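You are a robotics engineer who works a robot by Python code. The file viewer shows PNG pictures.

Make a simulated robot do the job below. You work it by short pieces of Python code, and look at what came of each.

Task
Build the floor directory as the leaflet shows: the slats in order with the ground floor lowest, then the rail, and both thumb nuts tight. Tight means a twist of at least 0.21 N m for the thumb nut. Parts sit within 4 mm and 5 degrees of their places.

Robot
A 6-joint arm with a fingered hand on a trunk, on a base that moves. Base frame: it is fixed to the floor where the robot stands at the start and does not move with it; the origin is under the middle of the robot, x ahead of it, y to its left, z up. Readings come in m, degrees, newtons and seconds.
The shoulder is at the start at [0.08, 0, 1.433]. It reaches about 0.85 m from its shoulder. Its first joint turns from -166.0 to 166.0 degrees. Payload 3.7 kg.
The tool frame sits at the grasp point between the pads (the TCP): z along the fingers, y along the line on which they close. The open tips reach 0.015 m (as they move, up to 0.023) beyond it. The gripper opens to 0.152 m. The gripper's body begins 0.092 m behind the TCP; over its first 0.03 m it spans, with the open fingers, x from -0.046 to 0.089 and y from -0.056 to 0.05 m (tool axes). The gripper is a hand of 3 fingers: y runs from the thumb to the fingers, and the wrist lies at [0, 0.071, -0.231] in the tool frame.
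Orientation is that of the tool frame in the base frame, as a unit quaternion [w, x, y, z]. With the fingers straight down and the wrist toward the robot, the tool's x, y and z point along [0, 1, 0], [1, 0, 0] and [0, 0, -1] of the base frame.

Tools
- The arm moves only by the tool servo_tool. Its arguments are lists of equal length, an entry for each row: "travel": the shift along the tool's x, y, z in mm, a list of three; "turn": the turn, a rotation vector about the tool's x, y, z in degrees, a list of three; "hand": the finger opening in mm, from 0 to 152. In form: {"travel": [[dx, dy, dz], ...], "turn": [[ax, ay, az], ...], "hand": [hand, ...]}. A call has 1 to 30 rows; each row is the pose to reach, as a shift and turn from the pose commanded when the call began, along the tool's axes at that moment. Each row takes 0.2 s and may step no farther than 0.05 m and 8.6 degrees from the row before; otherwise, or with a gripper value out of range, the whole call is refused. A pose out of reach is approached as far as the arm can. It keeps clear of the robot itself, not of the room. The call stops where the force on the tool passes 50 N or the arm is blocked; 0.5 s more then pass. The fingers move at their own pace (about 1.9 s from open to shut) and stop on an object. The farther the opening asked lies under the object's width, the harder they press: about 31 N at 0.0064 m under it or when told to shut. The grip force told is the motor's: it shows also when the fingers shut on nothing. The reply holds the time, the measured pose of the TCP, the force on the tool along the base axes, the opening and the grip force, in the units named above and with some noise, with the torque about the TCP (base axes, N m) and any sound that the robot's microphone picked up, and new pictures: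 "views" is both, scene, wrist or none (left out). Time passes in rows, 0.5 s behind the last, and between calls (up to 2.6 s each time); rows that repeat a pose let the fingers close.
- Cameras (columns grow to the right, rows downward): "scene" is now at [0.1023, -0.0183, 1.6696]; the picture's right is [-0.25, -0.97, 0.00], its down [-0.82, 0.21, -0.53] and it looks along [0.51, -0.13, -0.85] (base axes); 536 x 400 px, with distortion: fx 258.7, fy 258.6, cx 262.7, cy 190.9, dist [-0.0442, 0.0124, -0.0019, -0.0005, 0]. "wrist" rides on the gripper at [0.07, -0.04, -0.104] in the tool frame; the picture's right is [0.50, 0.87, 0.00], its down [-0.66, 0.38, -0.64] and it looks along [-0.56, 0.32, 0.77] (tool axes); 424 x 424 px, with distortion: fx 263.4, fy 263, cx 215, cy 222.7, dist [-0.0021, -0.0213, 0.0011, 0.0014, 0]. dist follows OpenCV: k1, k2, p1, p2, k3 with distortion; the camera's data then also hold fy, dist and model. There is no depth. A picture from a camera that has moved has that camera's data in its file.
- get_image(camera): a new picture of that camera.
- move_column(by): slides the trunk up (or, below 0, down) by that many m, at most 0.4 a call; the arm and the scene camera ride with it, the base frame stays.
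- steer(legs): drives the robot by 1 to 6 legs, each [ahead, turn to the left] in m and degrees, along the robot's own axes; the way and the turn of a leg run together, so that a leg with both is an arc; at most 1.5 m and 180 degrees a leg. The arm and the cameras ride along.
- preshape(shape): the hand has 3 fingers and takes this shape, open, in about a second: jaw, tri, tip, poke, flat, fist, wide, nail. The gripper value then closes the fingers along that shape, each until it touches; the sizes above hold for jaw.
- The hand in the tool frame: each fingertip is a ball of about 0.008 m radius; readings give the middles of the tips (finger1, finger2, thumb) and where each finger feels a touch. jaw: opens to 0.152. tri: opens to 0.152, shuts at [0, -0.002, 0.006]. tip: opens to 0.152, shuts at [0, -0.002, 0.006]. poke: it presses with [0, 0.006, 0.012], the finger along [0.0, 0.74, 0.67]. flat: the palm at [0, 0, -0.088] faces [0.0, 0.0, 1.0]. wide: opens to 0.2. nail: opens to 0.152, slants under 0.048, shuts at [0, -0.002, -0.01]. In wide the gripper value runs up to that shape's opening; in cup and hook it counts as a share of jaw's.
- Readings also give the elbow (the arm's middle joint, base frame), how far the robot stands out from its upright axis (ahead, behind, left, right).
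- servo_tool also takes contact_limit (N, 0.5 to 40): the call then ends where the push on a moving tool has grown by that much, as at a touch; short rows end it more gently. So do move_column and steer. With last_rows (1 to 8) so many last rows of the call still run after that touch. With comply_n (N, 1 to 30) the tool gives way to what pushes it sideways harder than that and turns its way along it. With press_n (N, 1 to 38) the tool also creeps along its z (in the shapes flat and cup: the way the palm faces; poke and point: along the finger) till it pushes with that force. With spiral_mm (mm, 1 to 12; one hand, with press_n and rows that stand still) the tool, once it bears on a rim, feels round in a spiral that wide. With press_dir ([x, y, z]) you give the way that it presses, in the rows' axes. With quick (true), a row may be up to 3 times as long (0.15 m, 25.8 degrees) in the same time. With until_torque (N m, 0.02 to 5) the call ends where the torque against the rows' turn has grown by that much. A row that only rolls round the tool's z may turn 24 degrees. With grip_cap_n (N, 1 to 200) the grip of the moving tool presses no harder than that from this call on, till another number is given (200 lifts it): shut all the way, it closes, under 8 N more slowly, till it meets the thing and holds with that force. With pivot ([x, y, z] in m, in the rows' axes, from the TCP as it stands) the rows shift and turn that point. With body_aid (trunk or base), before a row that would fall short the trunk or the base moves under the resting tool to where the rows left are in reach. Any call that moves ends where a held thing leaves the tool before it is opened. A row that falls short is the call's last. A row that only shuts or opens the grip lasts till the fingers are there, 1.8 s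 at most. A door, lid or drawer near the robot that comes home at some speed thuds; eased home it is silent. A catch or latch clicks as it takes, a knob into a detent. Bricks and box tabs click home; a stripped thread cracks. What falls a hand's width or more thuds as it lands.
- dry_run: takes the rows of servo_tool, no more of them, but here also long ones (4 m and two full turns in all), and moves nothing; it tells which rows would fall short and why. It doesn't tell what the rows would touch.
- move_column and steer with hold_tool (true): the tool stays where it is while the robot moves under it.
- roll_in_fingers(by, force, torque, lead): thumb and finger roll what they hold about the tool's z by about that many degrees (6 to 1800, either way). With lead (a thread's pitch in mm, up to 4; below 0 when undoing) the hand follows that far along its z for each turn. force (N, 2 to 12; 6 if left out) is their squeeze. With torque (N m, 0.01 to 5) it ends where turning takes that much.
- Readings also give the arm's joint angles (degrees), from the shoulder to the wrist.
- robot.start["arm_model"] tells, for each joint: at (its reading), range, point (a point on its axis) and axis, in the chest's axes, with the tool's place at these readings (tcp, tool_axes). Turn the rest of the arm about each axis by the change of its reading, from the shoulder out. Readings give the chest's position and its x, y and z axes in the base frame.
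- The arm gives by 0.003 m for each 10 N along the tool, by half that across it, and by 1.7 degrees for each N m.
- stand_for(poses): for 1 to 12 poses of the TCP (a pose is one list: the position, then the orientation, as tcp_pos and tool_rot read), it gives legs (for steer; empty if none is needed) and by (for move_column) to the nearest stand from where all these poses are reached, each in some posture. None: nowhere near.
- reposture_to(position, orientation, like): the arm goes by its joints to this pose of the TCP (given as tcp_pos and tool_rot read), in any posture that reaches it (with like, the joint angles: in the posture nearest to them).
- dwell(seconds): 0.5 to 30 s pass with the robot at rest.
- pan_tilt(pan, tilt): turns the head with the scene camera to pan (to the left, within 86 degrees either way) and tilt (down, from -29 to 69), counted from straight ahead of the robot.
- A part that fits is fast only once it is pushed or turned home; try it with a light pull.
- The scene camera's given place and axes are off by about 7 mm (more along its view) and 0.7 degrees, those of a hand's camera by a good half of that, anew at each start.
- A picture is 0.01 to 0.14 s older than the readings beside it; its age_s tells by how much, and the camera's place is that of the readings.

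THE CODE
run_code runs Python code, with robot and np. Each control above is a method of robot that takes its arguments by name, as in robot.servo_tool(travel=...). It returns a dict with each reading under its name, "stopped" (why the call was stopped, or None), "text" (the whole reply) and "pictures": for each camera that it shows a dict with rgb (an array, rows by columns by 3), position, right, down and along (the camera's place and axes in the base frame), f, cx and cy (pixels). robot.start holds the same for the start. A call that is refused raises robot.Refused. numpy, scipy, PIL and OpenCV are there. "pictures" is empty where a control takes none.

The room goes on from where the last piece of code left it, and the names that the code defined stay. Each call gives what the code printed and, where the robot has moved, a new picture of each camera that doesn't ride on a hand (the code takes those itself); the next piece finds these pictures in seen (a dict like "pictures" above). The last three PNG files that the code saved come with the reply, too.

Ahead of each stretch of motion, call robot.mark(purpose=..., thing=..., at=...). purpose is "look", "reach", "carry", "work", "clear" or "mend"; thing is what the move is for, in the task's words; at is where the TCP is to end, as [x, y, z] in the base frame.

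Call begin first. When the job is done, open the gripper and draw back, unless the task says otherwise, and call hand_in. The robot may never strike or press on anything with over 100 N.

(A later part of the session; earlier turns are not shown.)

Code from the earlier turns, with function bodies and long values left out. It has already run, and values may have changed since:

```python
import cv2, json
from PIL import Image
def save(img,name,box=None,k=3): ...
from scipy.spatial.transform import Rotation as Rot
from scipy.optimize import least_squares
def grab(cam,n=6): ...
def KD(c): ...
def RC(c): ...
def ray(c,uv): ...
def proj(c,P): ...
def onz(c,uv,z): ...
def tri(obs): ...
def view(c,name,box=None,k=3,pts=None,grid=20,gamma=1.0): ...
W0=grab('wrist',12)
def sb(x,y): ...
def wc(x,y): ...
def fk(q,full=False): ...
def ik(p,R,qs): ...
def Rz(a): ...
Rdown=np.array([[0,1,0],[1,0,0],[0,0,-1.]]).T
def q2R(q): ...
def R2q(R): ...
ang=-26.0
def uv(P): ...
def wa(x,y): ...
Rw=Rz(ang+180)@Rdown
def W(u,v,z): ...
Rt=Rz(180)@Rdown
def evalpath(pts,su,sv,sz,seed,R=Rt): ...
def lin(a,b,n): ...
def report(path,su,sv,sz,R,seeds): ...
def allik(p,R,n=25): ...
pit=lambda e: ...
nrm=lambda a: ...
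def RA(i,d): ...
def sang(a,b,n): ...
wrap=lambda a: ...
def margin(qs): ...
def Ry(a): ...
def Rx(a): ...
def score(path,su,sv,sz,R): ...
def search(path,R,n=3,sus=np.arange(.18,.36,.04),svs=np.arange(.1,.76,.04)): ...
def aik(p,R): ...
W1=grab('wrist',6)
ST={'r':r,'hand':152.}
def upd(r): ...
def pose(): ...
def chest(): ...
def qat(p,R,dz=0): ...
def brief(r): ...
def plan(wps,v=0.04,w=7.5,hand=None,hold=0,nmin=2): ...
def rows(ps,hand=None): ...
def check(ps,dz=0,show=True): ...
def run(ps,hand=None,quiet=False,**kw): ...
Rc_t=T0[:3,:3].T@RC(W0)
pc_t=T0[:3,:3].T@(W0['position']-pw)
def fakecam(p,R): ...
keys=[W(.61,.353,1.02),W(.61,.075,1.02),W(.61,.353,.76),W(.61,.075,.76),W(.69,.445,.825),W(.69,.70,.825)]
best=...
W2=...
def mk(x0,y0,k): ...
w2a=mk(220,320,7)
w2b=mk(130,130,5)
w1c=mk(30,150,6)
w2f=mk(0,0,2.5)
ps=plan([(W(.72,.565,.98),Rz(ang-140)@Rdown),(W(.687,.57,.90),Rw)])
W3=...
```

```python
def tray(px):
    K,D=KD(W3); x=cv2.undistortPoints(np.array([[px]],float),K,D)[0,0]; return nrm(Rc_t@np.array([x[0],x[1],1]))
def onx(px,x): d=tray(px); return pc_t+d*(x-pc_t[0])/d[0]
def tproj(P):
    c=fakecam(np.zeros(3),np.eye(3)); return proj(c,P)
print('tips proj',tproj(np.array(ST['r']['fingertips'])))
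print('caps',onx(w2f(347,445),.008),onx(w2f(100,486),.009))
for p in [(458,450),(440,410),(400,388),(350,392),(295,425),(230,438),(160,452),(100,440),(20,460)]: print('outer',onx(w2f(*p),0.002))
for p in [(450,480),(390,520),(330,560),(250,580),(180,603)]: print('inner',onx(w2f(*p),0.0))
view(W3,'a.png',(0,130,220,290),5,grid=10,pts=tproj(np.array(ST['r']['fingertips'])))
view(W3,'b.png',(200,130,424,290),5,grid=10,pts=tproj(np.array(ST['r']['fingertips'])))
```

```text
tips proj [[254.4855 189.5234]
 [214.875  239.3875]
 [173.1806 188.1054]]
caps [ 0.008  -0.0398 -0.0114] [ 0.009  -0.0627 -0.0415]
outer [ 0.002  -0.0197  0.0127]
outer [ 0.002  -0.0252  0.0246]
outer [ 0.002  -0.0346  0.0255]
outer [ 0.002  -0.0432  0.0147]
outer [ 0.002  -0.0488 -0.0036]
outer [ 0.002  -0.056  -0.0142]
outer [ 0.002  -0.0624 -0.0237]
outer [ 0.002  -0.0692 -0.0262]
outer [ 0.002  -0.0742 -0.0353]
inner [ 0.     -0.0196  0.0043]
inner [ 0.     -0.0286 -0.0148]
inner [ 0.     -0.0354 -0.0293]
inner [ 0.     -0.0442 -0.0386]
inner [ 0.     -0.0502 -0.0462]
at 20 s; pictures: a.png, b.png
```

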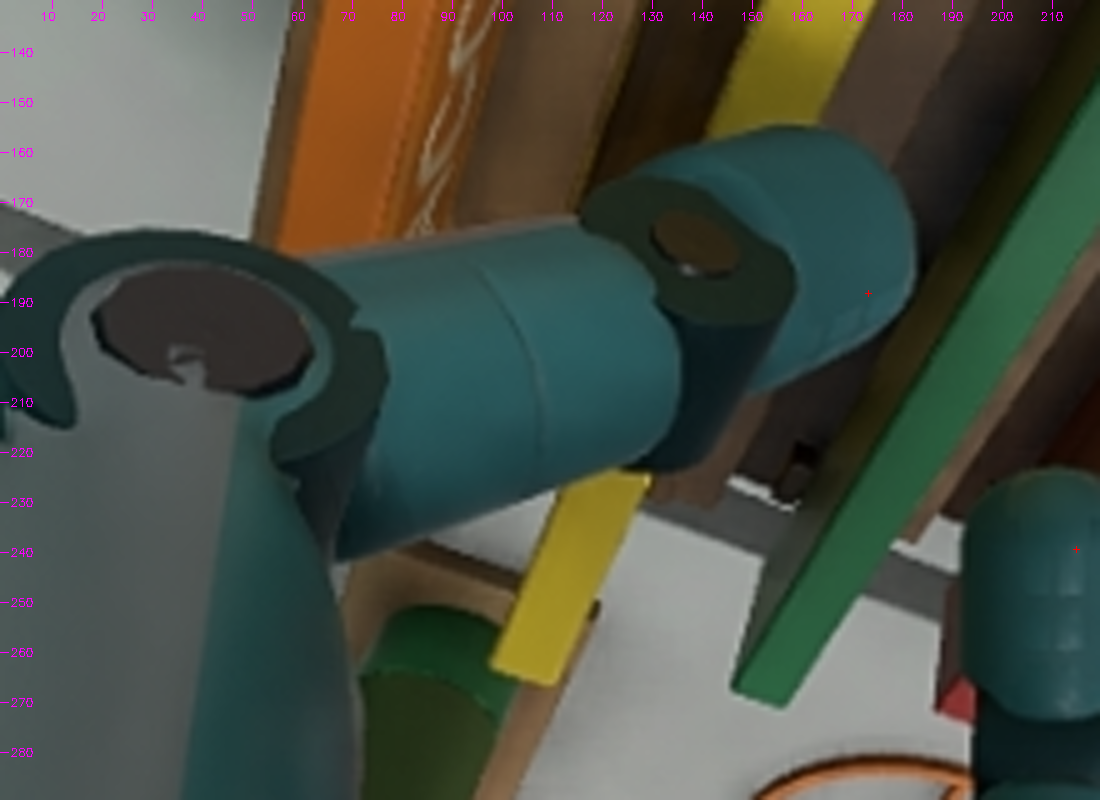

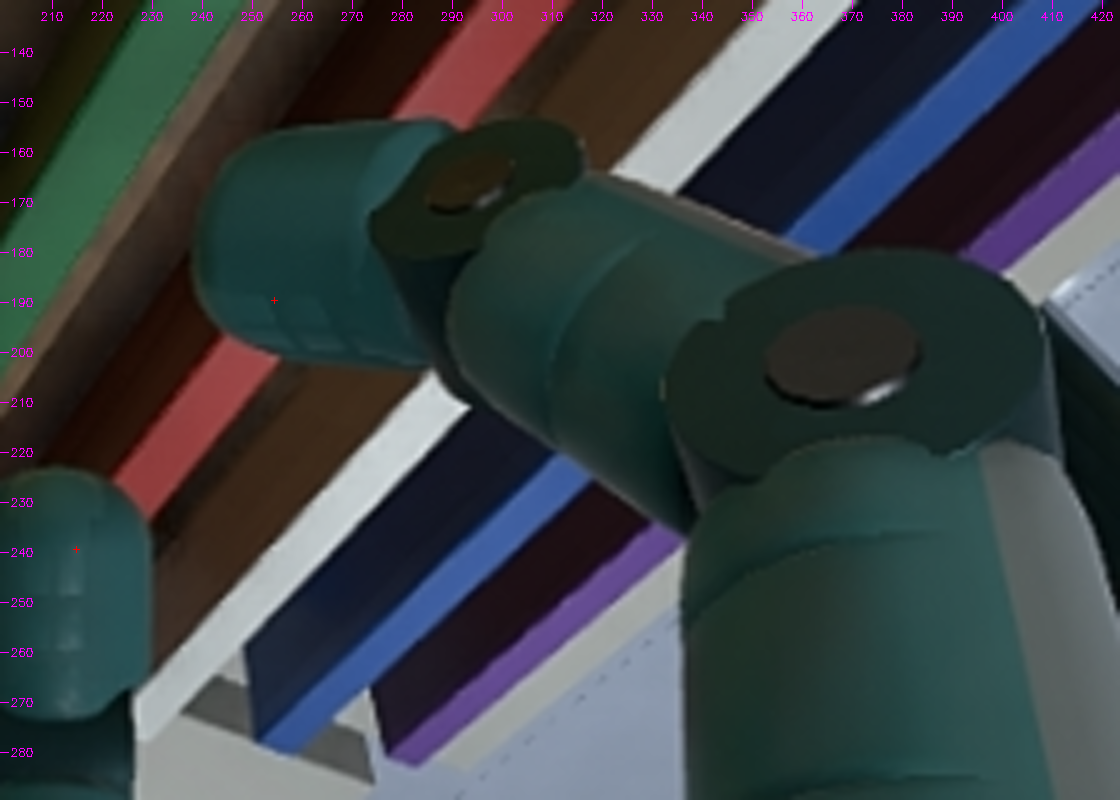

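```python
names=['purple','blue','white','red','green','yellow','orange']
OBS=[] # (view,key,px)
def add(vw,f,d):
    for k,p in d.items(): OBS.append((vw,k,np.array(f(*p))))
VW={'W0':W0,'W1':W1,'W2':W2,'W3':W3}
for n,t in zip(names,[((62,511),(69,562),(85,579)),((121,607),(133,660),(146,678)),((180,697),(190,752),(205,772)),((232,785),(244,840),(260,860)),((284,869),(298,925),(313,944)),((333,950),(347,1005),(361,1026)),((380,1025),(397,1083),(411,1101))]):
    add('W0',wa,{(n,-1,-1,-1):t[0],(n,-1,-1,1):t[1],(n,1,-1,1):t[2]})
for n,t in zip(names,[((46,645),(78,652),(92,88),(127,98),(152,32),(186,43)),((149,706),(180,713),(228,170),(263,179),(279,108),(313,118)),((250,765),(281,770),(361,248),(397,256),(407,183),(443,194)),((351,821),(381,827),(499,326),(534,335),(532,257),(565,265)),((453,875),(482,881),(634,402),(670,411),(659,330),(693,339)),((553,930),(580,936),(766,478),(802,487),(785,403),(820,411)),((653,986),(680,992),(895,555),(932,563),(909,476),(942,484))]):
    add('W1',w1c,dict(zip([(n,-1,-1,1),(n,1,-1,1),(n,-1,1,1),(n,1,1,1),(n,-1,1,-1),(n,1,1,-1)],t)))
for n,t in zip(names,[((89,499),(75,518)),((150,455),(134,474),(150,398)),((218,404),(200,425),(216,340)),((297,344),(279,366),(289,277)),((386,279),(364,303),(374,209)),((492,199),(467,227),(473,131)),((612,107),(585,138),(587,45))]):
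    add('W2',w2b,dict(zip([(n,1,-1,1),(n,-1,-1,1),(n,1,-1,-1)],t)))
add('W2',w2f,{('yellow',1,1,1):(20,57),('yellow',-1,1,1):(11,85),('yellow',1,1,-1):(58,41),('green',1,1,-1):(36,132)})
add('W3',w2f,{('green',1,1,1):(366,668),('green',-1,1,1):(391,679),('yellow',1,1,1):(245,658),('yellow',-1,1,1):(278,667),('blue',1,1,1):(627,697),('blue',-1,1,1):(647,701),('purple',1,1,1):(692,706),('purple',-1,1,1):(711,708)})
add('W0',wc,{'hL':(461,237),'hR':(103,436),'tabL':(791,267),'tipR':(218,993),'tipL':(768,850),'nut1':(181,652),'nut2':(171,712),('base',-1,1,1):(720,234),('base',-1,-1,1):(275,477),('base',1,1,1):(815,350),('base',-1,1,-1):(722,218)})
add('W2',w2b,{'hL':(393,619),'hR':(748,787),'tabL':(336,326),('base',1,1,1):(446,275),('base',1,1,-1):(444,249),('base',-1,1,1):(291,440),('base',-1,1,-1):(286,414),('base',1,-1,1):(949,586),('base',-1,-1,1):(797,690)})
add('W2',w2a,{'tipL':(168,248),'tipR':(934,379)})
add('W2',w2f,{'nut1':(904,674)})
add('W1',w1c,{'hL':(35,809),'tabL':(349,709),('base',1,-1,1):(334,1114)})
add('W1',mk(0,0,2),{'nut1':(160,717),'nut2':(182,738)})
PAR={}
def defp(k,v,s): PAR[k]=[np.array(v,float).reshape(-1),np.broadcast_to(np.array(s,float),np.array(v,float).reshape(-1).shape).copy(),np.array(v,float).reshape(-1)]
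defp('cam',np.zeros(6),[.004,.004,.004,.007,.007,.007])
defp('sdim',[.010,.26,.034],1)
for i,n in enumerate(names): defp(n,[.515+.042*i,.58,.755+.012*i,0,0],[1,1,1,.05,.01]) # u v z yaw roll
defp('base',[.61,.214,.75,0],1);defp('bdim',[.1,.33,.012],1)
for k,p in dict(hL=(.494,.267,.75),hR=(.485,-.014,.75),tabL=(.613,.395,.74),tipR=(.61,.075,1.035),tipL=(.61,.353,1.035),nut1=(.673,-.171,.75),nut2=(.731,-.255,.75)).items(): defp(k,p,1)
for k in VW: defp('d'+k,np.zeros(6),[.0007]*3+[.001]*3)
def camof(vw,P,base=None):
    c=dict(VW[vw] if base is None else base);R=RC(c);m=P['cam']+(P['d'+vw] if base is None else 0)
    c['position']=c['position']+R@m[:3];M=R@Rot.from_rotvec(m[3:]).as_matrix();c['right'],c['down'],c['along']=M.T;return c
def boxR(p): return Rz(np.degrees(p[3]))@(Ry(np.degrees(p[4])) if len(p)>4 else np.eye(3))
def pt(k,P):
    if isinstance(k,str): return W(*P[k])
    p=P[k[0]];dim=P['bdim'] if k[0]=='base' else P['sdim']
    return W(*(p[:3]+boxR(p)@(np.array(k[1:])*dim/2)))
def cur(): return {k:v[0] for k,v in PAR.items()}
def solve(resf,free=None,loss='soft_l1'):
    ks=list(PAR) if free is None else free
    x0=np.concatenate([PAR[k][0] for k in ks]);idx=np.cumsum([0]+[len(PAR[k][0]) for k in ks])
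    def un(x):
        P=cur();P.update({k:x[idx[i]:idx[i+1]] for i,k in enumerate(ks)});return P
    pri=np.concatenate([PAR[k][2] for k in ks]);sg=np.concatenate([PAR[k][1] for k in ks])
    def f(x):
        r=resf(un(x)); r=np.sign(r)*np.sqrt(2*(np.sqrt(1+r*r)-1))
        return np.r_[r,(x-pri)/sg]
    s=least_squares(f,x0,x_scale=.001,max_nfev=25)
    P=un(s.x)
    for k in ks: PAR[k][0]=P[k].copy()
    try: sd=np.sqrt(np.diag(np.linalg.inv(s.jac.T@s.jac)))
    except: sd=x0*0
    return {k:sd[idx[i]:idx[i+1]] for i,k in enumerate(ks)}
def ptres(P):
    out=[]
    for vw in VW:
        o=[x for x in OBS if x[0]==vw]
        if o: out.append((proj(camof(vw,P),[pt(x[1],P) for x in o])-np.array([x[2] for x in o])).ravel()/0.5)
    return np.concatenate(out)
sd=solve(ptres);P=cur()
for k in PAR: print(k,P[k],sd[k])
print('rms',np.sqrt(np.mean((ptres(P)*.5)**2)))
```

```text
cam [ 0.0027  0.0047  0.0032 -0.0013  0.0002 -0.0043] [0.0008 0.0025 0.0027 0.0016 0.0018 0.0019]
sdim [0.0105 0.2592 0.0345] [0.0002 0.0006 0.0004]
purple [ 0.5115  0.5733  0.7732  0.0239 -0.004 ] [0.0006 0.0006 0.0038 0.0033 0.009 ]
blue [0.5534 0.5739 0.7856 0.0218 0.0011] [0.0006 0.0006 0.0038 0.0031 0.0088]
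white [ 0.5952  0.575   0.7979  0.0213 -0.0043] [0.0006 0.0007 0.0038 0.0033 0.0089]
red [0.637  0.5754 0.8092 0.0226 0.0009] [0.0006 0.0007 0.0038 0.0032 0.0089]
green [0.6791 0.5761 0.8212 0.0191 0.0019] [0.0005 0.0006 0.0037 0.0029 0.0083]
yellow [ 0.7211  0.5767  0.8333  0.0218 -0.0091] [0.0006 0.0007 0.0037 0.0027 0.0079]
orange [ 0.7629  0.5776  0.8455  0.0211 -0.0022] [0.0006 0.0008 0.0038 0.0034 0.0089]
base [0.6186 0.216  0.753  0.0215] [0.001  0.0013 0.0039 0.0034]
bdim [0.0975 0.3348 0.0155] [0.0009 0.0016 0.0013]
hL [0.497  0.2668 0.7542] [0.0011 0.0015 0.004 ]
hR [ 0.4914 -0.0169  0.7556] [0.0017 0.0029 0.0044]
tabL [0.6139 0.3965 0.7472] [0.001  0.0012 0.004 ]
tipR [0.6203 0.0728 1.0371] [0.0014 0.002  0.0037]
tipL [0.6151 0.3582 1.0375] [0.001  0.0009 0.0036]
nut1 [ 0.6831 -0.1766  0.7529] [0.002  0.0037 0.0044]
nut2 [ 0.7403 -0.2583  0.753 ] [0.003  0.0058 0.0049]
dW0 [-0.0001  0.0001 -0.0003 -0.0002 -0.0003  0.0005] [0.0007 0.0006 0.0006 0.0009 0.001  0.0009]
dW1 [ 0.      0.0001  0.0004  0.      0.0006 -0.0003] [0.0007 0.0006 0.0006 0.0009 0.0009 0.0009]
dW2 [ 0.     -0.0001 -0.0003  0.0001 -0.0002 -0.0003] [0.0006 0.0006 0.0006 0.0009 0.0009 0.0009]
dW3 [ 0.0001  0.      0.0003  0.     -0.      0.    ] [0.0007 0.0006 0.0006 0.001  0.001  0.001 ]
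rms 0.35031841722098617
at 20 s; pictures: none, as the robot has not moved
```

```python
# refresh table axes to the fitted yaw
def calc_tool_cam():
    P=cur();global pcal,Rcal
    pcal=pc_t+Rc_t@P['cam'][:3];Rcal=Rc_t@Rot.from_rotvec(P['cam'][3:]).as_matrix()
calc_tool_cam();print(pcal)
def tray(px):
    K,D=KD(W3); x=cv2.undistortPoints(np.array([[px]],float),K,D)[0,0]; return nrm(Rcal@np.array([x[0],x[1],1]))
def onx(px,x): d=tray(px); return pcal+d*(x-pcal[0])/d[0]
def tcam():
    c=dict(W3);c['position']=pcal;c['right'],c['down'],c['along']=Rcal.T;return c
ta=mk(0,130,5);tb=mk(200,130,5)
outl={-90:[ta(*p) for p in [(650,160),(720,138),(790,124),(850,138),(895,180),(917,250),(905,305),(870,335),(810,365),(750,395)]],
30:[tb(*p) for p in [(420,120),(340,125),(270,137),(220,172),(193,250),(203,305),(240,343),(300,360),(400,368)]],
150:[w2f(*p) for p in [(481,640),(481,610),(490,580),(508,563),(530,559),(555,567),(573,590),(576,620),(576,645)]]}
def segray(o,d,a,b):
    ts=np.linspace(0,1,60)[:,None];X=a+(b-a)*ts-o;return np.linalg.norm(X-(X@d)[:,None]*d,axis=1).min()
def fres(x):
    r,z,sl,rho,dx,dy=x;out=[]
    for az,pts in outl.items():
        e=np.array([np.cos(np.radians(az)),np.sin(np.radians(az)),0]);a=e*r+[dx,dy,z];b=a+0.03*(e*np.sin(sl)+np.array([0,0,-np.cos(sl)]))
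        out+=[segray(pcal,tray(p),a,b)-rho for p in pts]
    return np.r_[np.array(out)*1000,dx*500,dy*500]
s=least_squares(fres,[.025,.006,.6,.01,0,0],x_scale=[.001,.001,.02,.001,.001,.001]);print(s.x,np.degrees(s.x[2]),s.fun.round(1))
# joint caps by symmetry
for a,b in ((ta(693,243),tb(470,182)),(ta(202,327),tb(843,355))):
    def cr(x):
        r,z,o=x;e1=np.array([np.cos(np.pi/6),np.sin(np.pi/6),0]);n1=np.array([np.sin(np.pi/6),-np.cos(np.pi/6),0])
        return np.r_[proj(tcam(),[o,-r,z])[0]-a,proj(tcam(),e1*r+n1*o+[0,0,z])[0]-b]
    s2=least_squares(lambda x:cr([x[0],x[1],.0095]),[.04,-.01],x_scale=.001);print(s2.x,s2.fun)
```

```text
[ 0.0667 -0.0351 -0.1044]
[ 0.0264 -0.0007  0.6867  0.0103  0.0011  0.0006] 39.34488357986102 [-1.8 -0.5  0.3  0.1 -0.2 -0.1  0.2 -0.3  0.3  1.4  1.4  0.6  0.1  0.3
  0.2  0.5  0.2 -0.4 -2.  -0.   0.1 -0.2 -0.  -0.2 -0.2 -0.1  0.   0.
  0.5  0.3]
[ 0.0383 -0.0185] [-8.4954 -6.9137 -8.9861  6.1645]
[ 0.0553 -0.0475] [ 0.1243  1.8624  0.1488 -1.8425]
at 20 s; pictures: none, as the robot has not moved
```

```python
for o in (.007,.009,.011): print(o,onx(ta(693,243),o),onx(ta(202,327),o))
for az,pts in outl.items():
    def f1(x):
        r,z,sl,rho=x
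        e=np.array([np.cos(np.radians(az)),np.sin(np.radians(az)),0]);a=e*r+[0,0,z];b=a+0.03*(e*np.sin(sl)+np.array([0,0,-np.cos(sl)]))
        return np.r_[[1000*(segray(pcal,tray(p),a,b)-rho) for p in pts],(sl-.65)*.1]
    s=least_squares(f1,[.025,.0,.6,.01],x_scale=[.001,.001,.02,.001]);print(az,s.x,np.degrees(s.x[2]),s.fun.round(1))
e1=np.array([np.cos(np.pi/6),np.sin(np.pi/6),0]);n1=np.array([np.sin(np.pi/6),-np.cos(np.pi/6),0])
for px in (tb(470,182),tb(843,355)):
    d=tray(px);X=pcal+d*(.009-pcal@n1)/(d@n1);print('f1 cap',X@e1,X[2])
```

```text
0.007 [ 0.007  -0.0346 -0.0166] [ 0.007  -0.0565 -0.0444]
0.009 [ 0.009  -0.0346 -0.0196] [ 0.009  -0.0558 -0.0464]
0.011 [ 0.011  -0.0346 -0.0225] [ 0.011  -0.0551 -0.0484]
-90 [0.0257 0.0013 0.5326 0.0105] 30.513458835092155 [-0.2  0.2  0.2 -0.  -0.2 -0.   0.4 -0.1 -0.1 -0.1 -0. ]
30 [ 0.0273 -0.0003  0.8911  0.0103] 51.05664229588955 [-0.1  0.1 -0.  -0.  -0.2  0.2  0.1 -0.1 -0.   0. ]
150 [0.0803 0.0547 0.7874 0.0159] 45.11344208694222 [-0.   0.1 -0.2  0.2 -0.  -0.  -0.   0.   0.   0. ]
f1 cap 0.042038855180183306 -0.016460210857522486
f1 cap 0.05514508239604313 -0.04761855020297183
at 20 s; pictures: none, as the robot has not moved
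```

```python
da=np.degrees(0.0215)
for k in names+['base','hL','hR','tabL','tipR','tipL','nut1','nut2']:
    for j in (0,2):
        x=PAR[k][j].copy();x[:3]=Rz(-da)@x[:3]
        if len(x)>3: x[3]=x[3]-0.0215 if j==0 else 0
        PAR[k][j]=x
ang=-26+da;U=Rz(ang)[:,0];V=Rz(ang)[:,1];Rw=Rz(ang+180)@Rdown
P=cur()
for k in names+['base','hL','hR','tipR','tipL']: print(k,P[k])
def Rtilt(t,yaw=0,lean=0): return Rz(ang+yaw)@Ry(-t)@Rx(lean)@Rt
GP=np.array([0,-0.0048,0.0005])
def grasp_pose(n,tilt,d,dv=0):
    s=cur()[n];R=Rtilt(tilt);top=s[2]+cur()['sdim'][2]/2
    return W(s[0],s[1]+dv,top-d)-R@GP,R
pg,Rg=grasp_pose('green',12,0.0105)
print(uv(pg))
robot.mark(purpose='reach',thing='ground floor slat (green)',at=list(pg))
ps=plan([(pg+W(-.003,0,.028),Rg)],v=.02,w=4);check(ps);r=run(ps)
Wt=grab('wrist',4)
def boxpts(n,P): return [pt((n,a,b,c),P) for a in(-1,1) for b in(-1,1) for c in(-1,1)]
def drawbox(c,name,boxes,box=None,k=2.5,extra=None):
    img=c['rgb'];x0,y0,x1,y1=box or (0,0,img.shape[1],img.shape[0])
    im=cv2.resize(np.ascontiguousarray(img[y0:y1,x0:x1]),None,fx=k,fy=k,interpolation=cv2.INTER_CUBIC)
    for B in boxes:
        B=np.array(B)
        for i in range(8):
            for j in (1,2,4):
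                if not i&j:
                    X=B[i]+(B[i|j]-B[i])*np.linspace(0,1,12)[:,None]
                    Y=(X-c['position'])@RC(c);X=X[(Y[:,2]>.02)&(np.hypot(Y[:,0],Y[:,1])<1.4*Y[:,2])]
                    if len(X)>1:
                        q=((proj(c,X)-[x0,y0]+.5)*k-.5);cv2.polylines(im,[(q*16).astype(np.int32)],False,(255,0,255),1,cv2.LINE_AA,4)
    if extra is not None:
        for q in ((proj(c,extra)-[x0,y0]+.5)*k-.5): cv2.drawMarker(im,(int(round(q[0])),int(round(q[1]))),(255,0,0),cv2.MARKER_CROSS,9,1)
    Image.fromarray(im).save(name)
drawbox(camof(None,P,Wt),'a.png',[boxpts(n,P) for n in('green','yellow')])
```

```text
purple [ 0.5237  0.5621  0.7732  0.0024 -0.004 ]
blue [0.5657 0.5619 0.7856 0.0003 0.0011]
white [ 0.6075  0.5621  0.7979 -0.0002 -0.0043]
red [0.6493 0.5616 0.8092 0.0011 0.0009]
green [ 0.6913  0.5614  0.8212 -0.0024  0.0019]
yellow [ 0.7334  0.5611  0.8333  0.0003 -0.0091]
orange [ 0.7752  0.5611  0.8455 -0.0004 -0.0022]
base [0.6231 0.2026 0.753  0.    ]
hL [0.5026 0.256  0.7542]
hR [ 0.4909 -0.0274  0.7556]
tipR [0.6217 0.0594 1.0371]
tipL [0.6227 0.3449 1.0375]
[0.6865 0.5614 0.8274]
n 5 margin [147.9  72.2  61.  140.7  54.2  11.4] maxstep 5.3 end [ 16.1   6.2  85.   23.3 -43.4 149.9]
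t 21.1 uv [0.682  0.5609 0.8567] rot [ -0.   -11.72  -0.28] F [-0.4  0.1 -0.4] M [ 0.02 -0.02 -0.02] w 0.0369 ff 0.0 q [ 16.1   6.1  85.3  22.7 -43.6 150.6] sz 1.4312 stop None
    fingertips: [[0.0227, 0.0139, 0.0053], [-0.0226, 0.0129, 0.0063], [0.0007, -0.026, 0.0056]]
    joints allow a turn about the tool's z of: [10.0, -340.0]
at 21 s; pictures: scene, a.png
```

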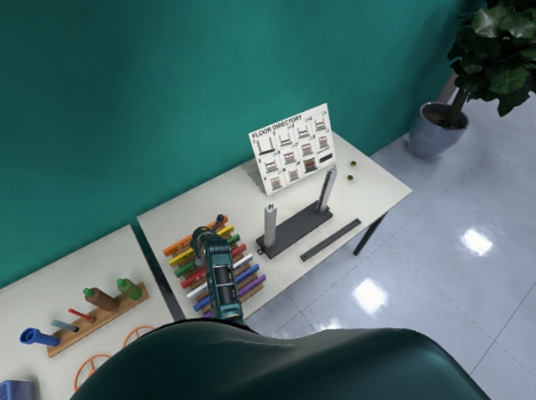

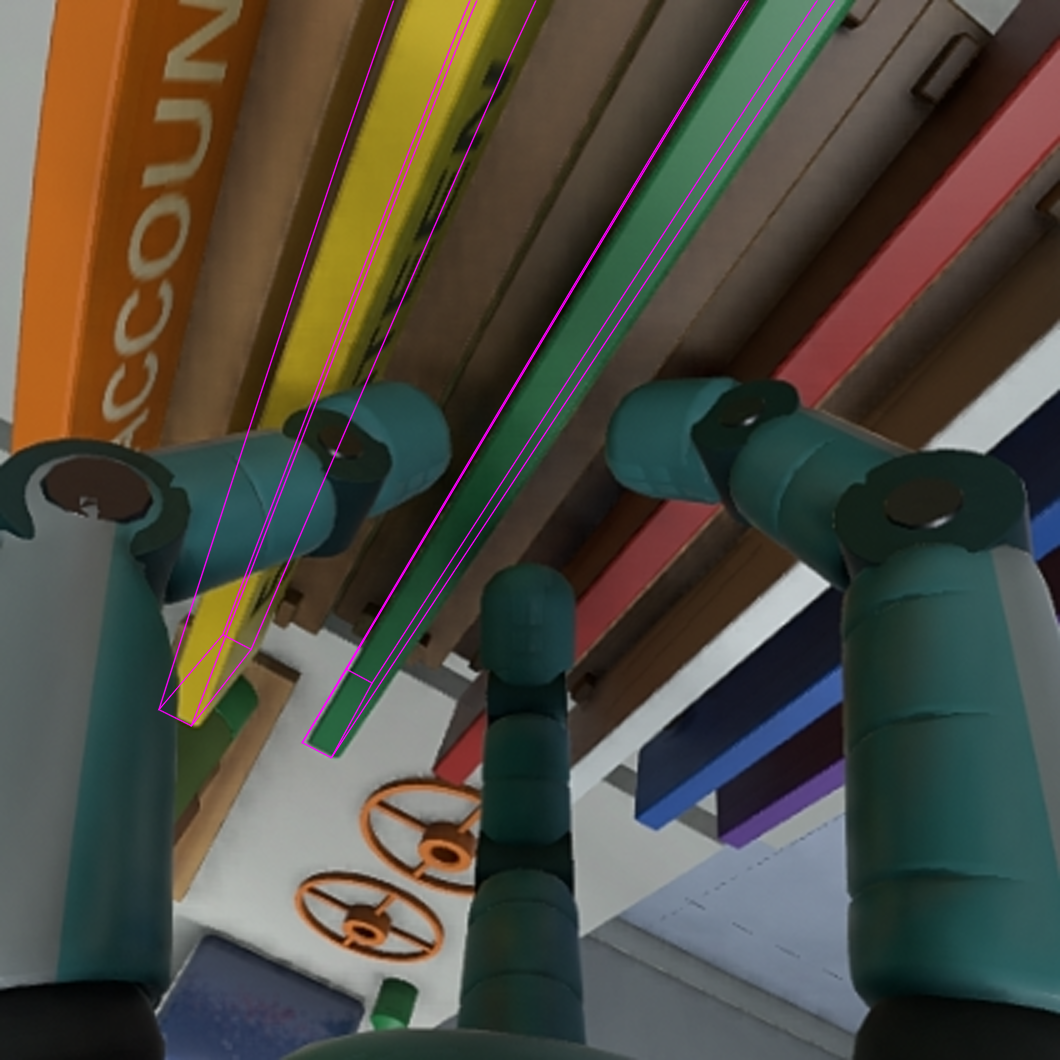

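```python
from scipy.ndimage import map_coordinates, gaussian_filter1d
def edgepts(c,A,B,t0=0.05,t1=0.95,n=20,S=3.5,thr=6,mask=None):
    img=c['rgb'].astype(float);out=[]
    for t in np.linspace(t0,t1,n):
        X=A+(B-A)*t;Y=(X-c['position'])@RC(c)
        if Y[2]<.02 or np.hypot(Y[0],Y[1])>1.3*Y[2]: continue
        a,b=proj(c,[X,X+(B-A)*.01]);d=nrm(b-a);nn=np.array([-d[1],d[0]])
        if not(4<a[0]<img.shape[1]-5 and 4<a[1]<img.shape[0]-5): continue
        if mask is not None and mask[int(a[1]),int(a[0])]: continue
        s=np.arange(-S-2,S+2.01,.25);pr=0
        for l in(-2,-1,0,1,2):
            q=a+d*l+s[:,None]*nn
            pr=pr+np.stack([map_coordinates(img[...,k],[q[:,1],q[:,0]],order=1,mode='nearest') for k in range(3)],1)/5
        g=np.linalg.norm(gaussian_filter1d(pr,2.5,axis=0,order=1,mode='nearest'),axis=1)*4
        gi=g.copy();gi[np.abs(s)>S]=0;i=gi.argmax()
        if g[i]<thr or g[i]<g[i-1] or g[i]<g[i+1]: continue
        o=.5*(g[i-1]-g[i+1])/(g[i-1]-2*g[i]+g[i+1]-1e-9)
        out.append(a+nn*(s[i]+o*.25))
    return np.array(out).reshape(-1,2)
def unorm(c,px):
    K,D=KD(c);x=cv2.undistortPoints(np.array(px,float).reshape(-1,1,2),K,D).reshape(-1,2);return np.c_[x,np.ones(len(x))]
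def linres(c,A,B,xn):
    R=RC(c);n=np.cross((A-c['position'])@R,(B-c['position'])@R);n=n/np.hypot(n[0],n[1]);return xn@n*c['f']
LOBS=[]
def addline(vw,ka,kb,sig=.7,**kw):
    P=cur();c=camof(vw,P);e=edgepts(c,pt(ka,P),pt(kb,P),**kw)
    if len(e): LOBS.append((vw,ka,kb,unorm(c,e),sig,e))
    return len(e)
def allres(P):
    out=[ptres(P)];cs={vw:camof(vw,P) for vw in set(l[0] for l in LOBS)}
    for vw,ka,kb,xn,sig,e in LOBS: out.append(linres(cs[vw],pt(ka,P),pt(kb,P),xn)/sig)
    return np.concatenate(out)
def newview(nm,c): VW[nm]=c;defp('d'+nm,np.zeros(6),[.0004]*3+[.001]*3)
newview('W4',Wt)
add('W4',w2f,{('green',1,1,1):(307,742),('green',-1,1,1):(336,758),('yellow',-1,1,1):(198,727),('blue',1,1,1):(636,820),('blue',-1,1,1):(657,830),('purple',1,1,1):(718,839),('purple',-1,1,1):(738,848),('red',1,1,1):(433,771),('blue',1,1,-1):(638,751)})
solve(allres)
print(addline('W4',('green',1,-1,1),('green',1,1,1),t0=.1,t1=.97,S=2),addline('W4',('green',-1,-1,1),('green',-1,1,1),t0=.6,t1=.97,n=10,S=2))
for a in(-1,1):
    print(addline('W4',('yellow',a,-1,1),('yellow',a,1,1),t0=.1,t1=.5,n=12,S=2),addline('W4',('red',a,-1,1),('red',a,1,1),t0=.05,t1=.4,n=12,S=2))
    print(addline('W3',('green',a,-1,1),('green',a,1,1),t0=.05,t1=.97,S=2),addline('W3',('yellow',a,-1,1),('yellow',a,1,1),t0=.05,t1=.5,n=12,S=2))
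    for n in('green','yellow','orange'): print(addline('W2',(n,a,-1,1),(n,a,1,1),t0=.05,t1=.75,n=12,S=2))
sd=solve(allres);P=cur()
for k in PAR: print(k,P[k],sd[k])
calc_tool_cam();print(pcal)
drawbox(camof('W4',P),'a.png',[boxpts(n,P) for n in('green','yellow','red')])
```

```text
15 10
4 7
18 8
12
12
12
7 2
17 7
12
12
12
cam [ 0.0019  0.002   0.0062 -0.0015  0.0012 -0.0048] [0.0006 0.0016 0.0019 0.0013 0.0017 0.0018]
sdim [0.011  0.2592 0.0343] [0.0001 0.0006 0.0003]
purple [ 0.5235  0.5618  0.769   0.0026 -0.0045] [0.0006 0.0005 0.0025 0.0031 0.0089]
blue [ 0.5655  0.5615  0.7813  0.001  -0.0022] [0.0005 0.0005 0.0025 0.0029 0.0083]
white [ 0.6073  0.5617  0.7937  0.0004 -0.004 ] [0.0005 0.0006 0.0025 0.0032 0.009 ]
red [ 0.649   0.5611  0.8049  0.0018 -0.001 ] [0.0005 0.0005 0.0025 0.0027 0.0087]
green [ 0.6911  0.5611  0.8172 -0.0018  0.0003] [0.0005 0.0005 0.0025 0.0024 0.0077]
yellow [ 0.7332  0.5609  0.8292  0.0008 -0.0079] [0.0005 0.0006 0.0024 0.0024 0.0074]
orange [ 0.7751  0.5607  0.8412 -0.0002 -0.0031] [0.0005 0.0007 0.0025 0.0028 0.0086]
base [0.6232 0.202  0.7487 0.0009] [0.001  0.0012 0.0026 0.0033]
bdim [0.0976 0.3351 0.0155] [0.0008 0.0016 0.0013]
hL [0.5026 0.2553 0.7499] [0.0011 0.0014 0.0028]
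hR [ 0.4911 -0.0283  0.7514] [0.0017 0.0027 0.0032]
tabL [0.6222 0.3828 0.7429] [0.001  0.0012 0.0028]
tipR [0.6218 0.0587 1.0331] [0.0014 0.0019 0.0026]
tipL [0.6225 0.3444 1.0334] [0.001  0.0009 0.0025]
nut1 [ 0.6797 -0.1922  0.7487] [0.002  0.0035 0.0032]
nut2 [ 0.7352 -0.2751  0.7486] [0.0029 0.0056 0.0037]
dW0 [-0.0002  0.0002 -0.0003 -0.0002 -0.0005  0.0005] [0.0006 0.0006 0.0006 0.0009 0.0009 0.0009]
dW1 [ 0.0001  0.0001  0.0004  0.0001  0.0005 -0.0001] [0.0006 0.0006 0.0006 0.0009 0.0009 0.0008]
dW2 [ 0.0001 -0.0002 -0.0003  0.0002 -0.0003 -0.0002] [0.0006 0.0005 0.0005 0.0009 0.0009 0.0008]
dW3 [ 0.0007 -0.0001  0.0009 -0.0001  0.0002 -0.    ] [0.0005 0.0005 0.0005 0.0009 0.0009 0.0009]
dW4 [-0.0002  0.     -0.0001 -0.      0.0002 -0.0002] [0.0004 0.0003 0.0004 0.0009 0.0009 0.0009]
[ 0.0664 -0.0358 -0.1004]
at 21 s; pictures: a.png
```

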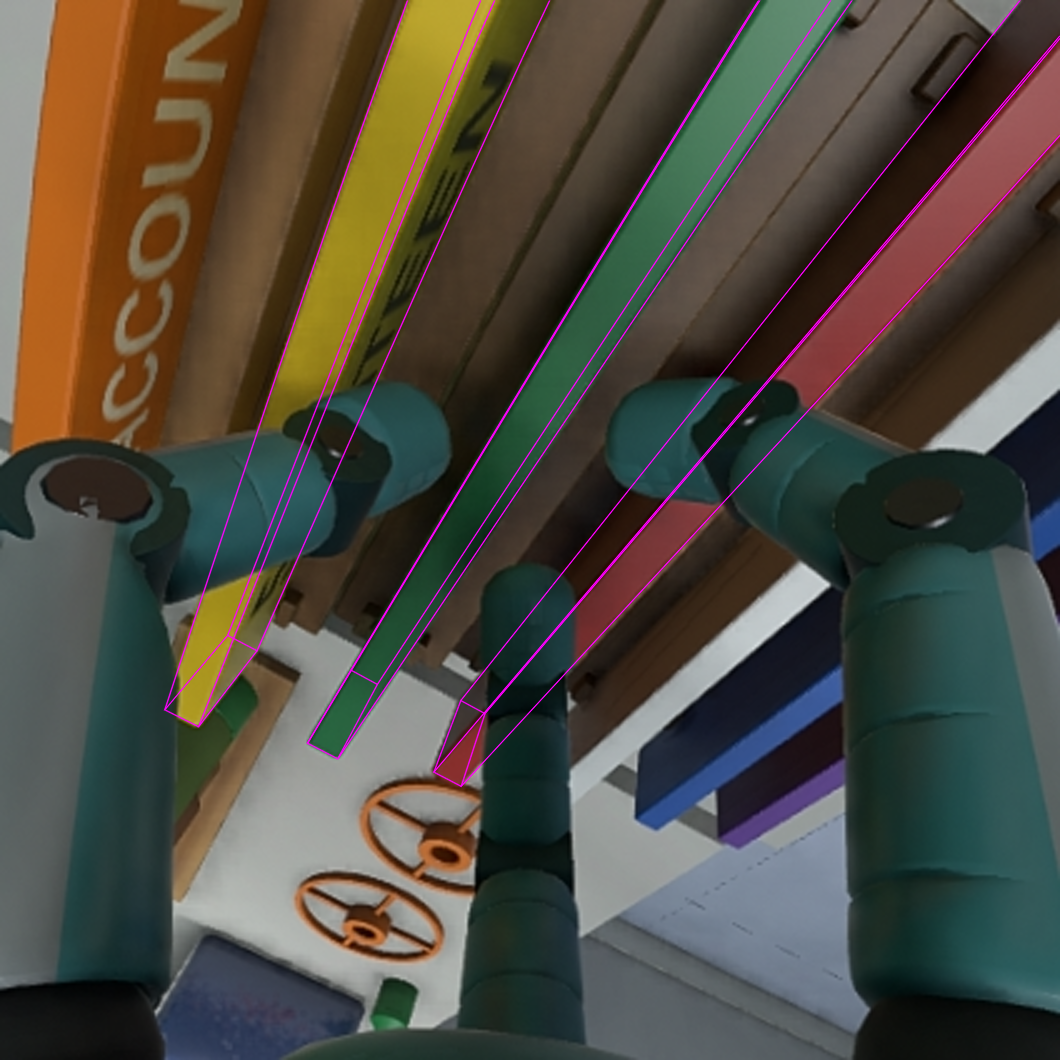

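```python
GP=np.array([0,-0.005,0.0048])
pg,Rg=grasp_pose('green',12,0.0105);print(uv(pg))
ps=plan([(pg+W(-.003,0,0),Rg)],v=.008,w=4);r=run(ps,contact_limit=3)
if r['stopped'] is None:
    ps=[(pg+W(-.0015,0,0),Rg)]+[(pg,Rg)]*5
    r=run(ps,hand=[26,16,6,0,0,0],grip_cap_n=18)
Wt=grab('wrist',4)
drawbox(camof(None,P,Wt),'a.png',[boxpts(n,P) for n in('green','yellow')])
```

```text
[0.6852 0.5611 0.8275]
t 22.8 uv [0.6837 0.5611 0.8259] rot [  0.06 -11.62  -0.18] F [-0.1 -0.  -0.3] M [-0.   -0.01  0.01] w 0.0369 ff 0.0 q [ 16.1   7.2  77.4  26.  -37.5 146.3] sz 1.4312 stop None
    fingertips: [[0.0227, 0.0139, 0.0053], [-0.0226, 0.0129, 0.0063], [0.0007, -0.026, 0.0056]]
    joints allow a turn about the tool's z of: [10.0, -340.0]
t 24.8 uv [0.6804 0.5603 0.8281] rot [ -0.16 -11.75   0.23] F [-4.7  0.6 -0.7] M [0.   0.14 0.  ] w 0.0137 ff 17.9 q [ 16.2   7.   77.9  26.2 -38.  145.7] sz 1.4323 stop None
    mean force: [-2.78, 0.88, 0.19]
    fingertips: [[0.0056, 0.0028, 0.0051], [-0.0054, 0.0031, 0.0046], [-0.0009, -0.021, 0.0057]]
    touch: [[0.0035, 0.0007, 0.0099], -, [0.0005, -0.016, 0.0041]]
    joints allow a turn about the tool's z of: [10.0, -330.0]
at 25 s; pictures: scene, a.png
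```

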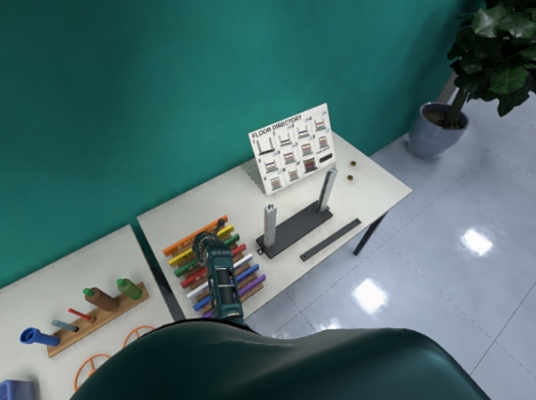

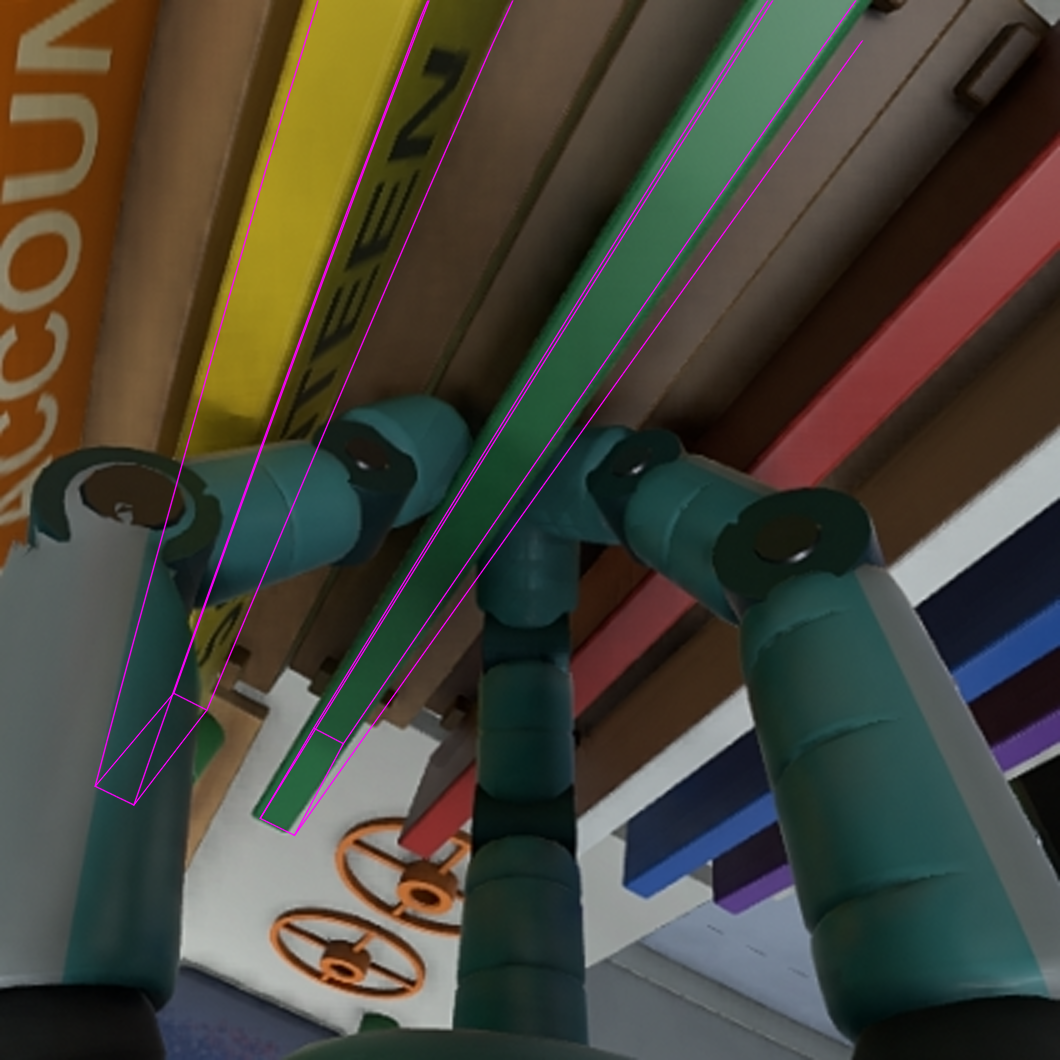

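```python
robot.mark(purpose='mend',thing='grip on the ground floor slat',at=list(pg))
def still(n,hand,**kw):
    r=upd(robot.servo_tool(travel=[[0,0,0]]*n,turn=[[0,0,0]]*n,hand=[hand]*n if np.ndim(hand)==0 else list(hand),**kw));ST['hand']=float(np.ravel(hand)[-1]);brief(r);return r
r=still(3,17)
Wt=grab('wrist',4)
drawbox(camof(None,P,Wt),'a.png',[boxpts(n,P) for n in('green','yellow')])
```

```text
t 26.3 uv [0.6834 0.561  0.8273] rot [ -0.07 -11.81   0.23] F [ 0.3 -0.5  1.6] M [-0.   -0.02 -0.01] w 0.0172 ff 0.1 q [ 16.1   7.   77.8  26.3 -37.8 145.6] sz 1.4319 stop None
    mean force: [-1.55, 0.27, 1.77]
    fingertips: [[0.0171, 0.0099, 0.0075], [-0.0154, 0.009, 0.0065], [-0.0003, -0.017, 0.0076]]
    touch: [[0.0174, 0.0022, 0.0071], [-0.0161, 0.0021, 0.0057], [0.0003, -0.0097, 0.0054]]
    joints allow a turn about the tool's z of: [10.0, -330.0]
at 27 s; pictures: scene, a.png
```

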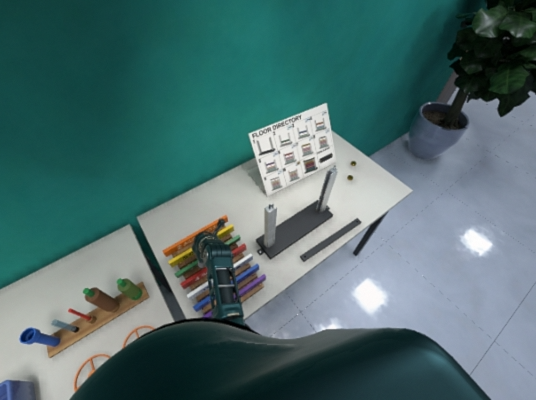

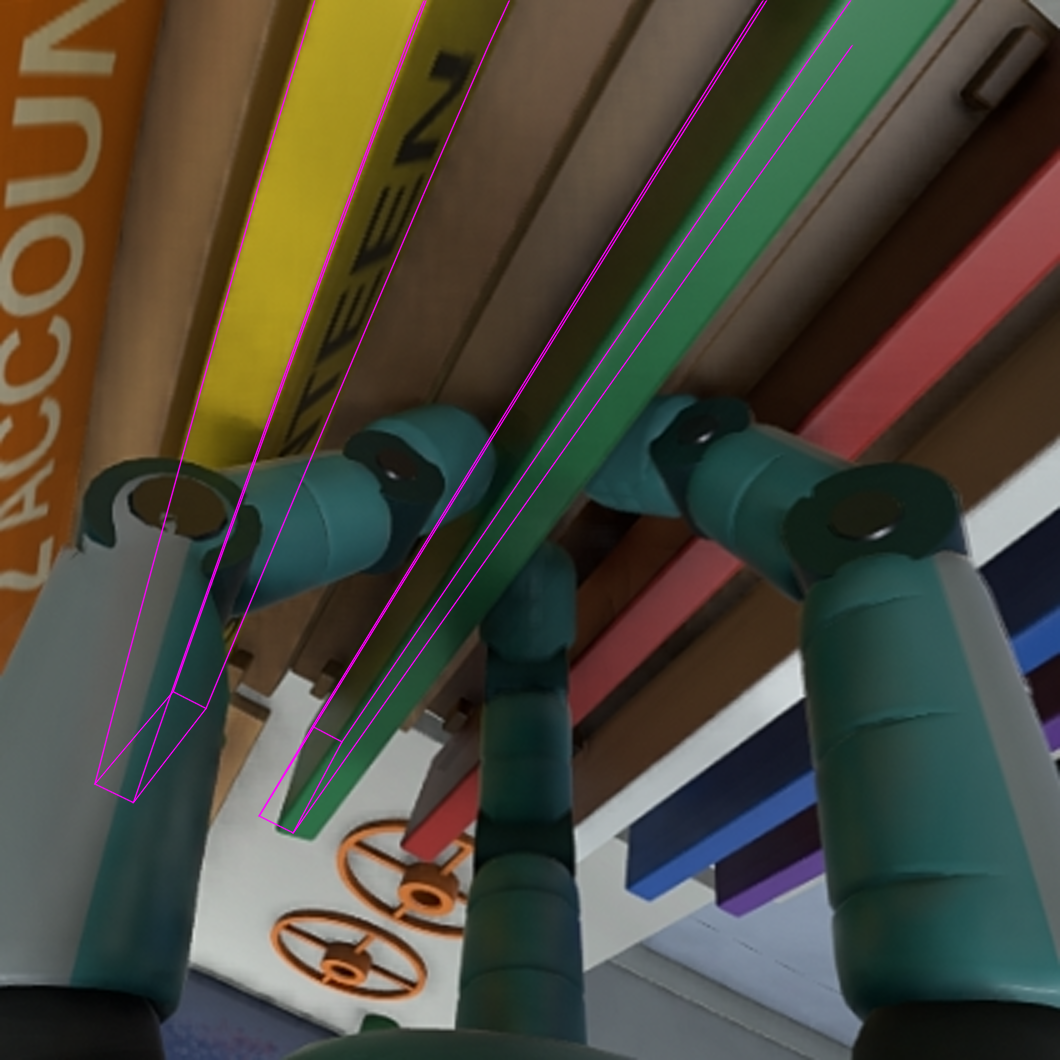

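```python
r=still(3,13)
Wt=grab('wrist',4)
drawbox(camof(None,P,Wt),'a.png',[boxpts(n,P) for n in('green','yellow')])
```

```text
t 28.9 uv [0.681  0.5609 0.8258] rot [ -0.07 -11.4    0.23] F [-1.7  0.2  0.2] M [ 0.02  0.08 -0.04] w 0.0162 ff 16.0 q [ 16.2   7.   77.8  26.1 -38.1 145.7] sz 1.4319 stop None
    mean force: [-1.74, 0.64, -0.17]
    fingertips: [[0.0072, 0.005, 0.0027], [-0.0071, 0.0036, 0.0034], [0.0009, -0.0186, 0.0063]]
    touch: [[0.006, -0.0008, 0.0082], [-0.0063, -0.0009, 0.0085], [0.0003, -0.0142, 0.0062]]
    joints allow a turn about the tool's z of: [10.0, -330.0]
at 29 s; pictures: scene, a.png
```

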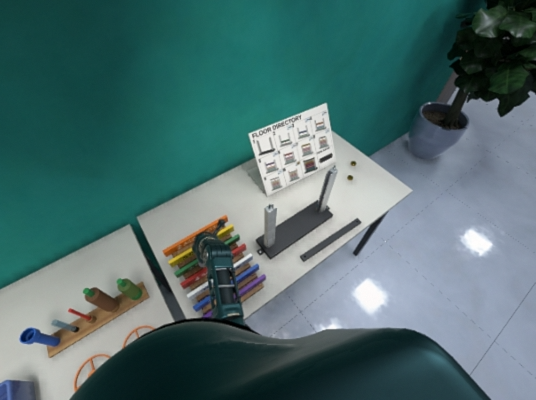

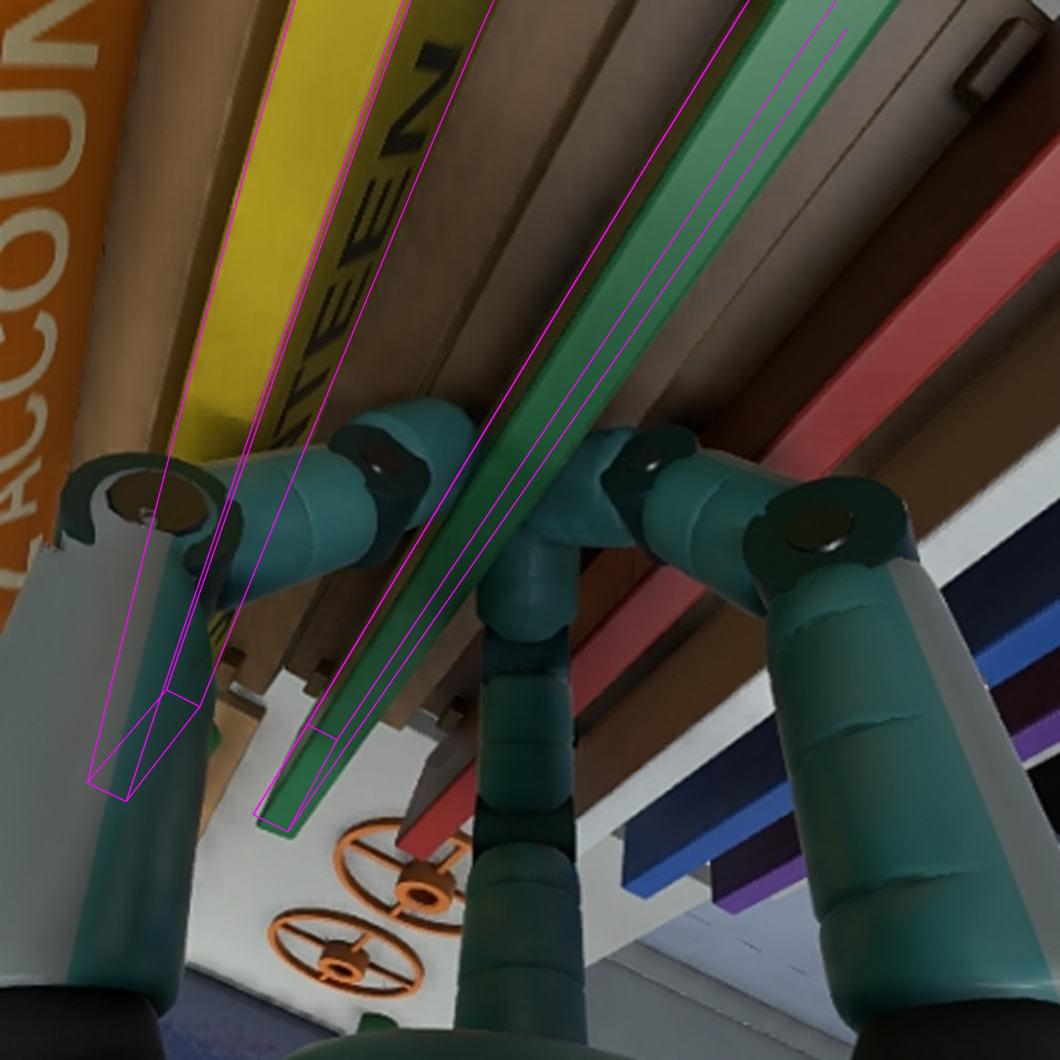

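```python
robot.mark(purpose='carry',thing='ground floor slat (green)',at=list(W(.62,.202,.79)))
p,R=pose()
ps=plan([(p+W(0,0,.012),R),(p+W(0,0,.05),R),(p+W(-.005,0,.12),R)],v=.025);check(ps);r=run(ps,hand=11)
Wt=grab('wrist',6);view(Wt,'a.png',None,2.5)
```

```text
n 7 margin [147.7  71.8  42.2 139.1  52.3  13.7] maxstep 4.9 end [ 16.3   6.2 104.8  17.9 -62.7 158.3]
t 30.7 uv [0.6791 0.5613 0.9484] rot [  0.   -12.14   0.29] F [-0.4 -0.4 -0.8] M [-0.    0.03  0.02] w 0.0162 ff 18.1 q [ 16.6   6.4 105.1  18.5 -62.4 158. ] sz 1.4319 stop None
    fingertips: [[0.0056, 0.0037, 0.0015], [-0.0058, 0.0036, 0.0021], [0.0009, -0.0186, 0.0063]]
    touch: [[0.0057, -0.0016, 0.0061], [-0.0052, -0.0004, 0.0067], [-0.0006, -0.0143, 0.0058]]
    joints allow a turn about the tool's z of: [10.0, -90.0]
at 31 s; pictures: scene, a.png
```

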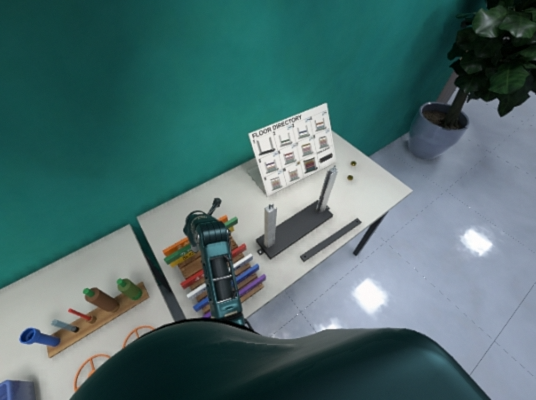

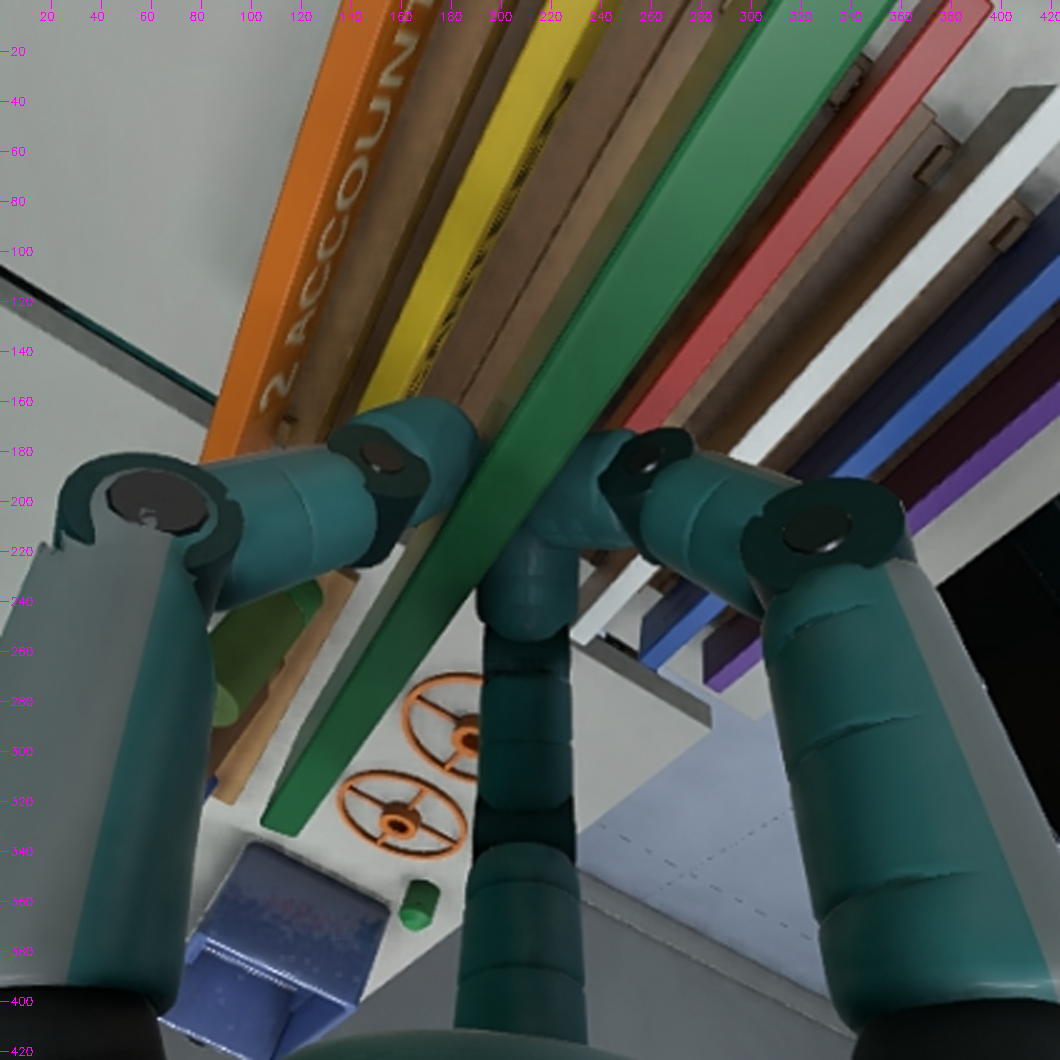

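```python
view(Wt,'a.png',(90,200,220,350),7,grid=10,gamma=.7)
view(Wt,'b.png',(180,0,380,200),5,grid=10,gamma=.7)
view(seen['scene'],'c.png',(150,180,300,310),7,grid=10)
```

```text
at 31 s; pictures: a.png, b.png, c.png
```

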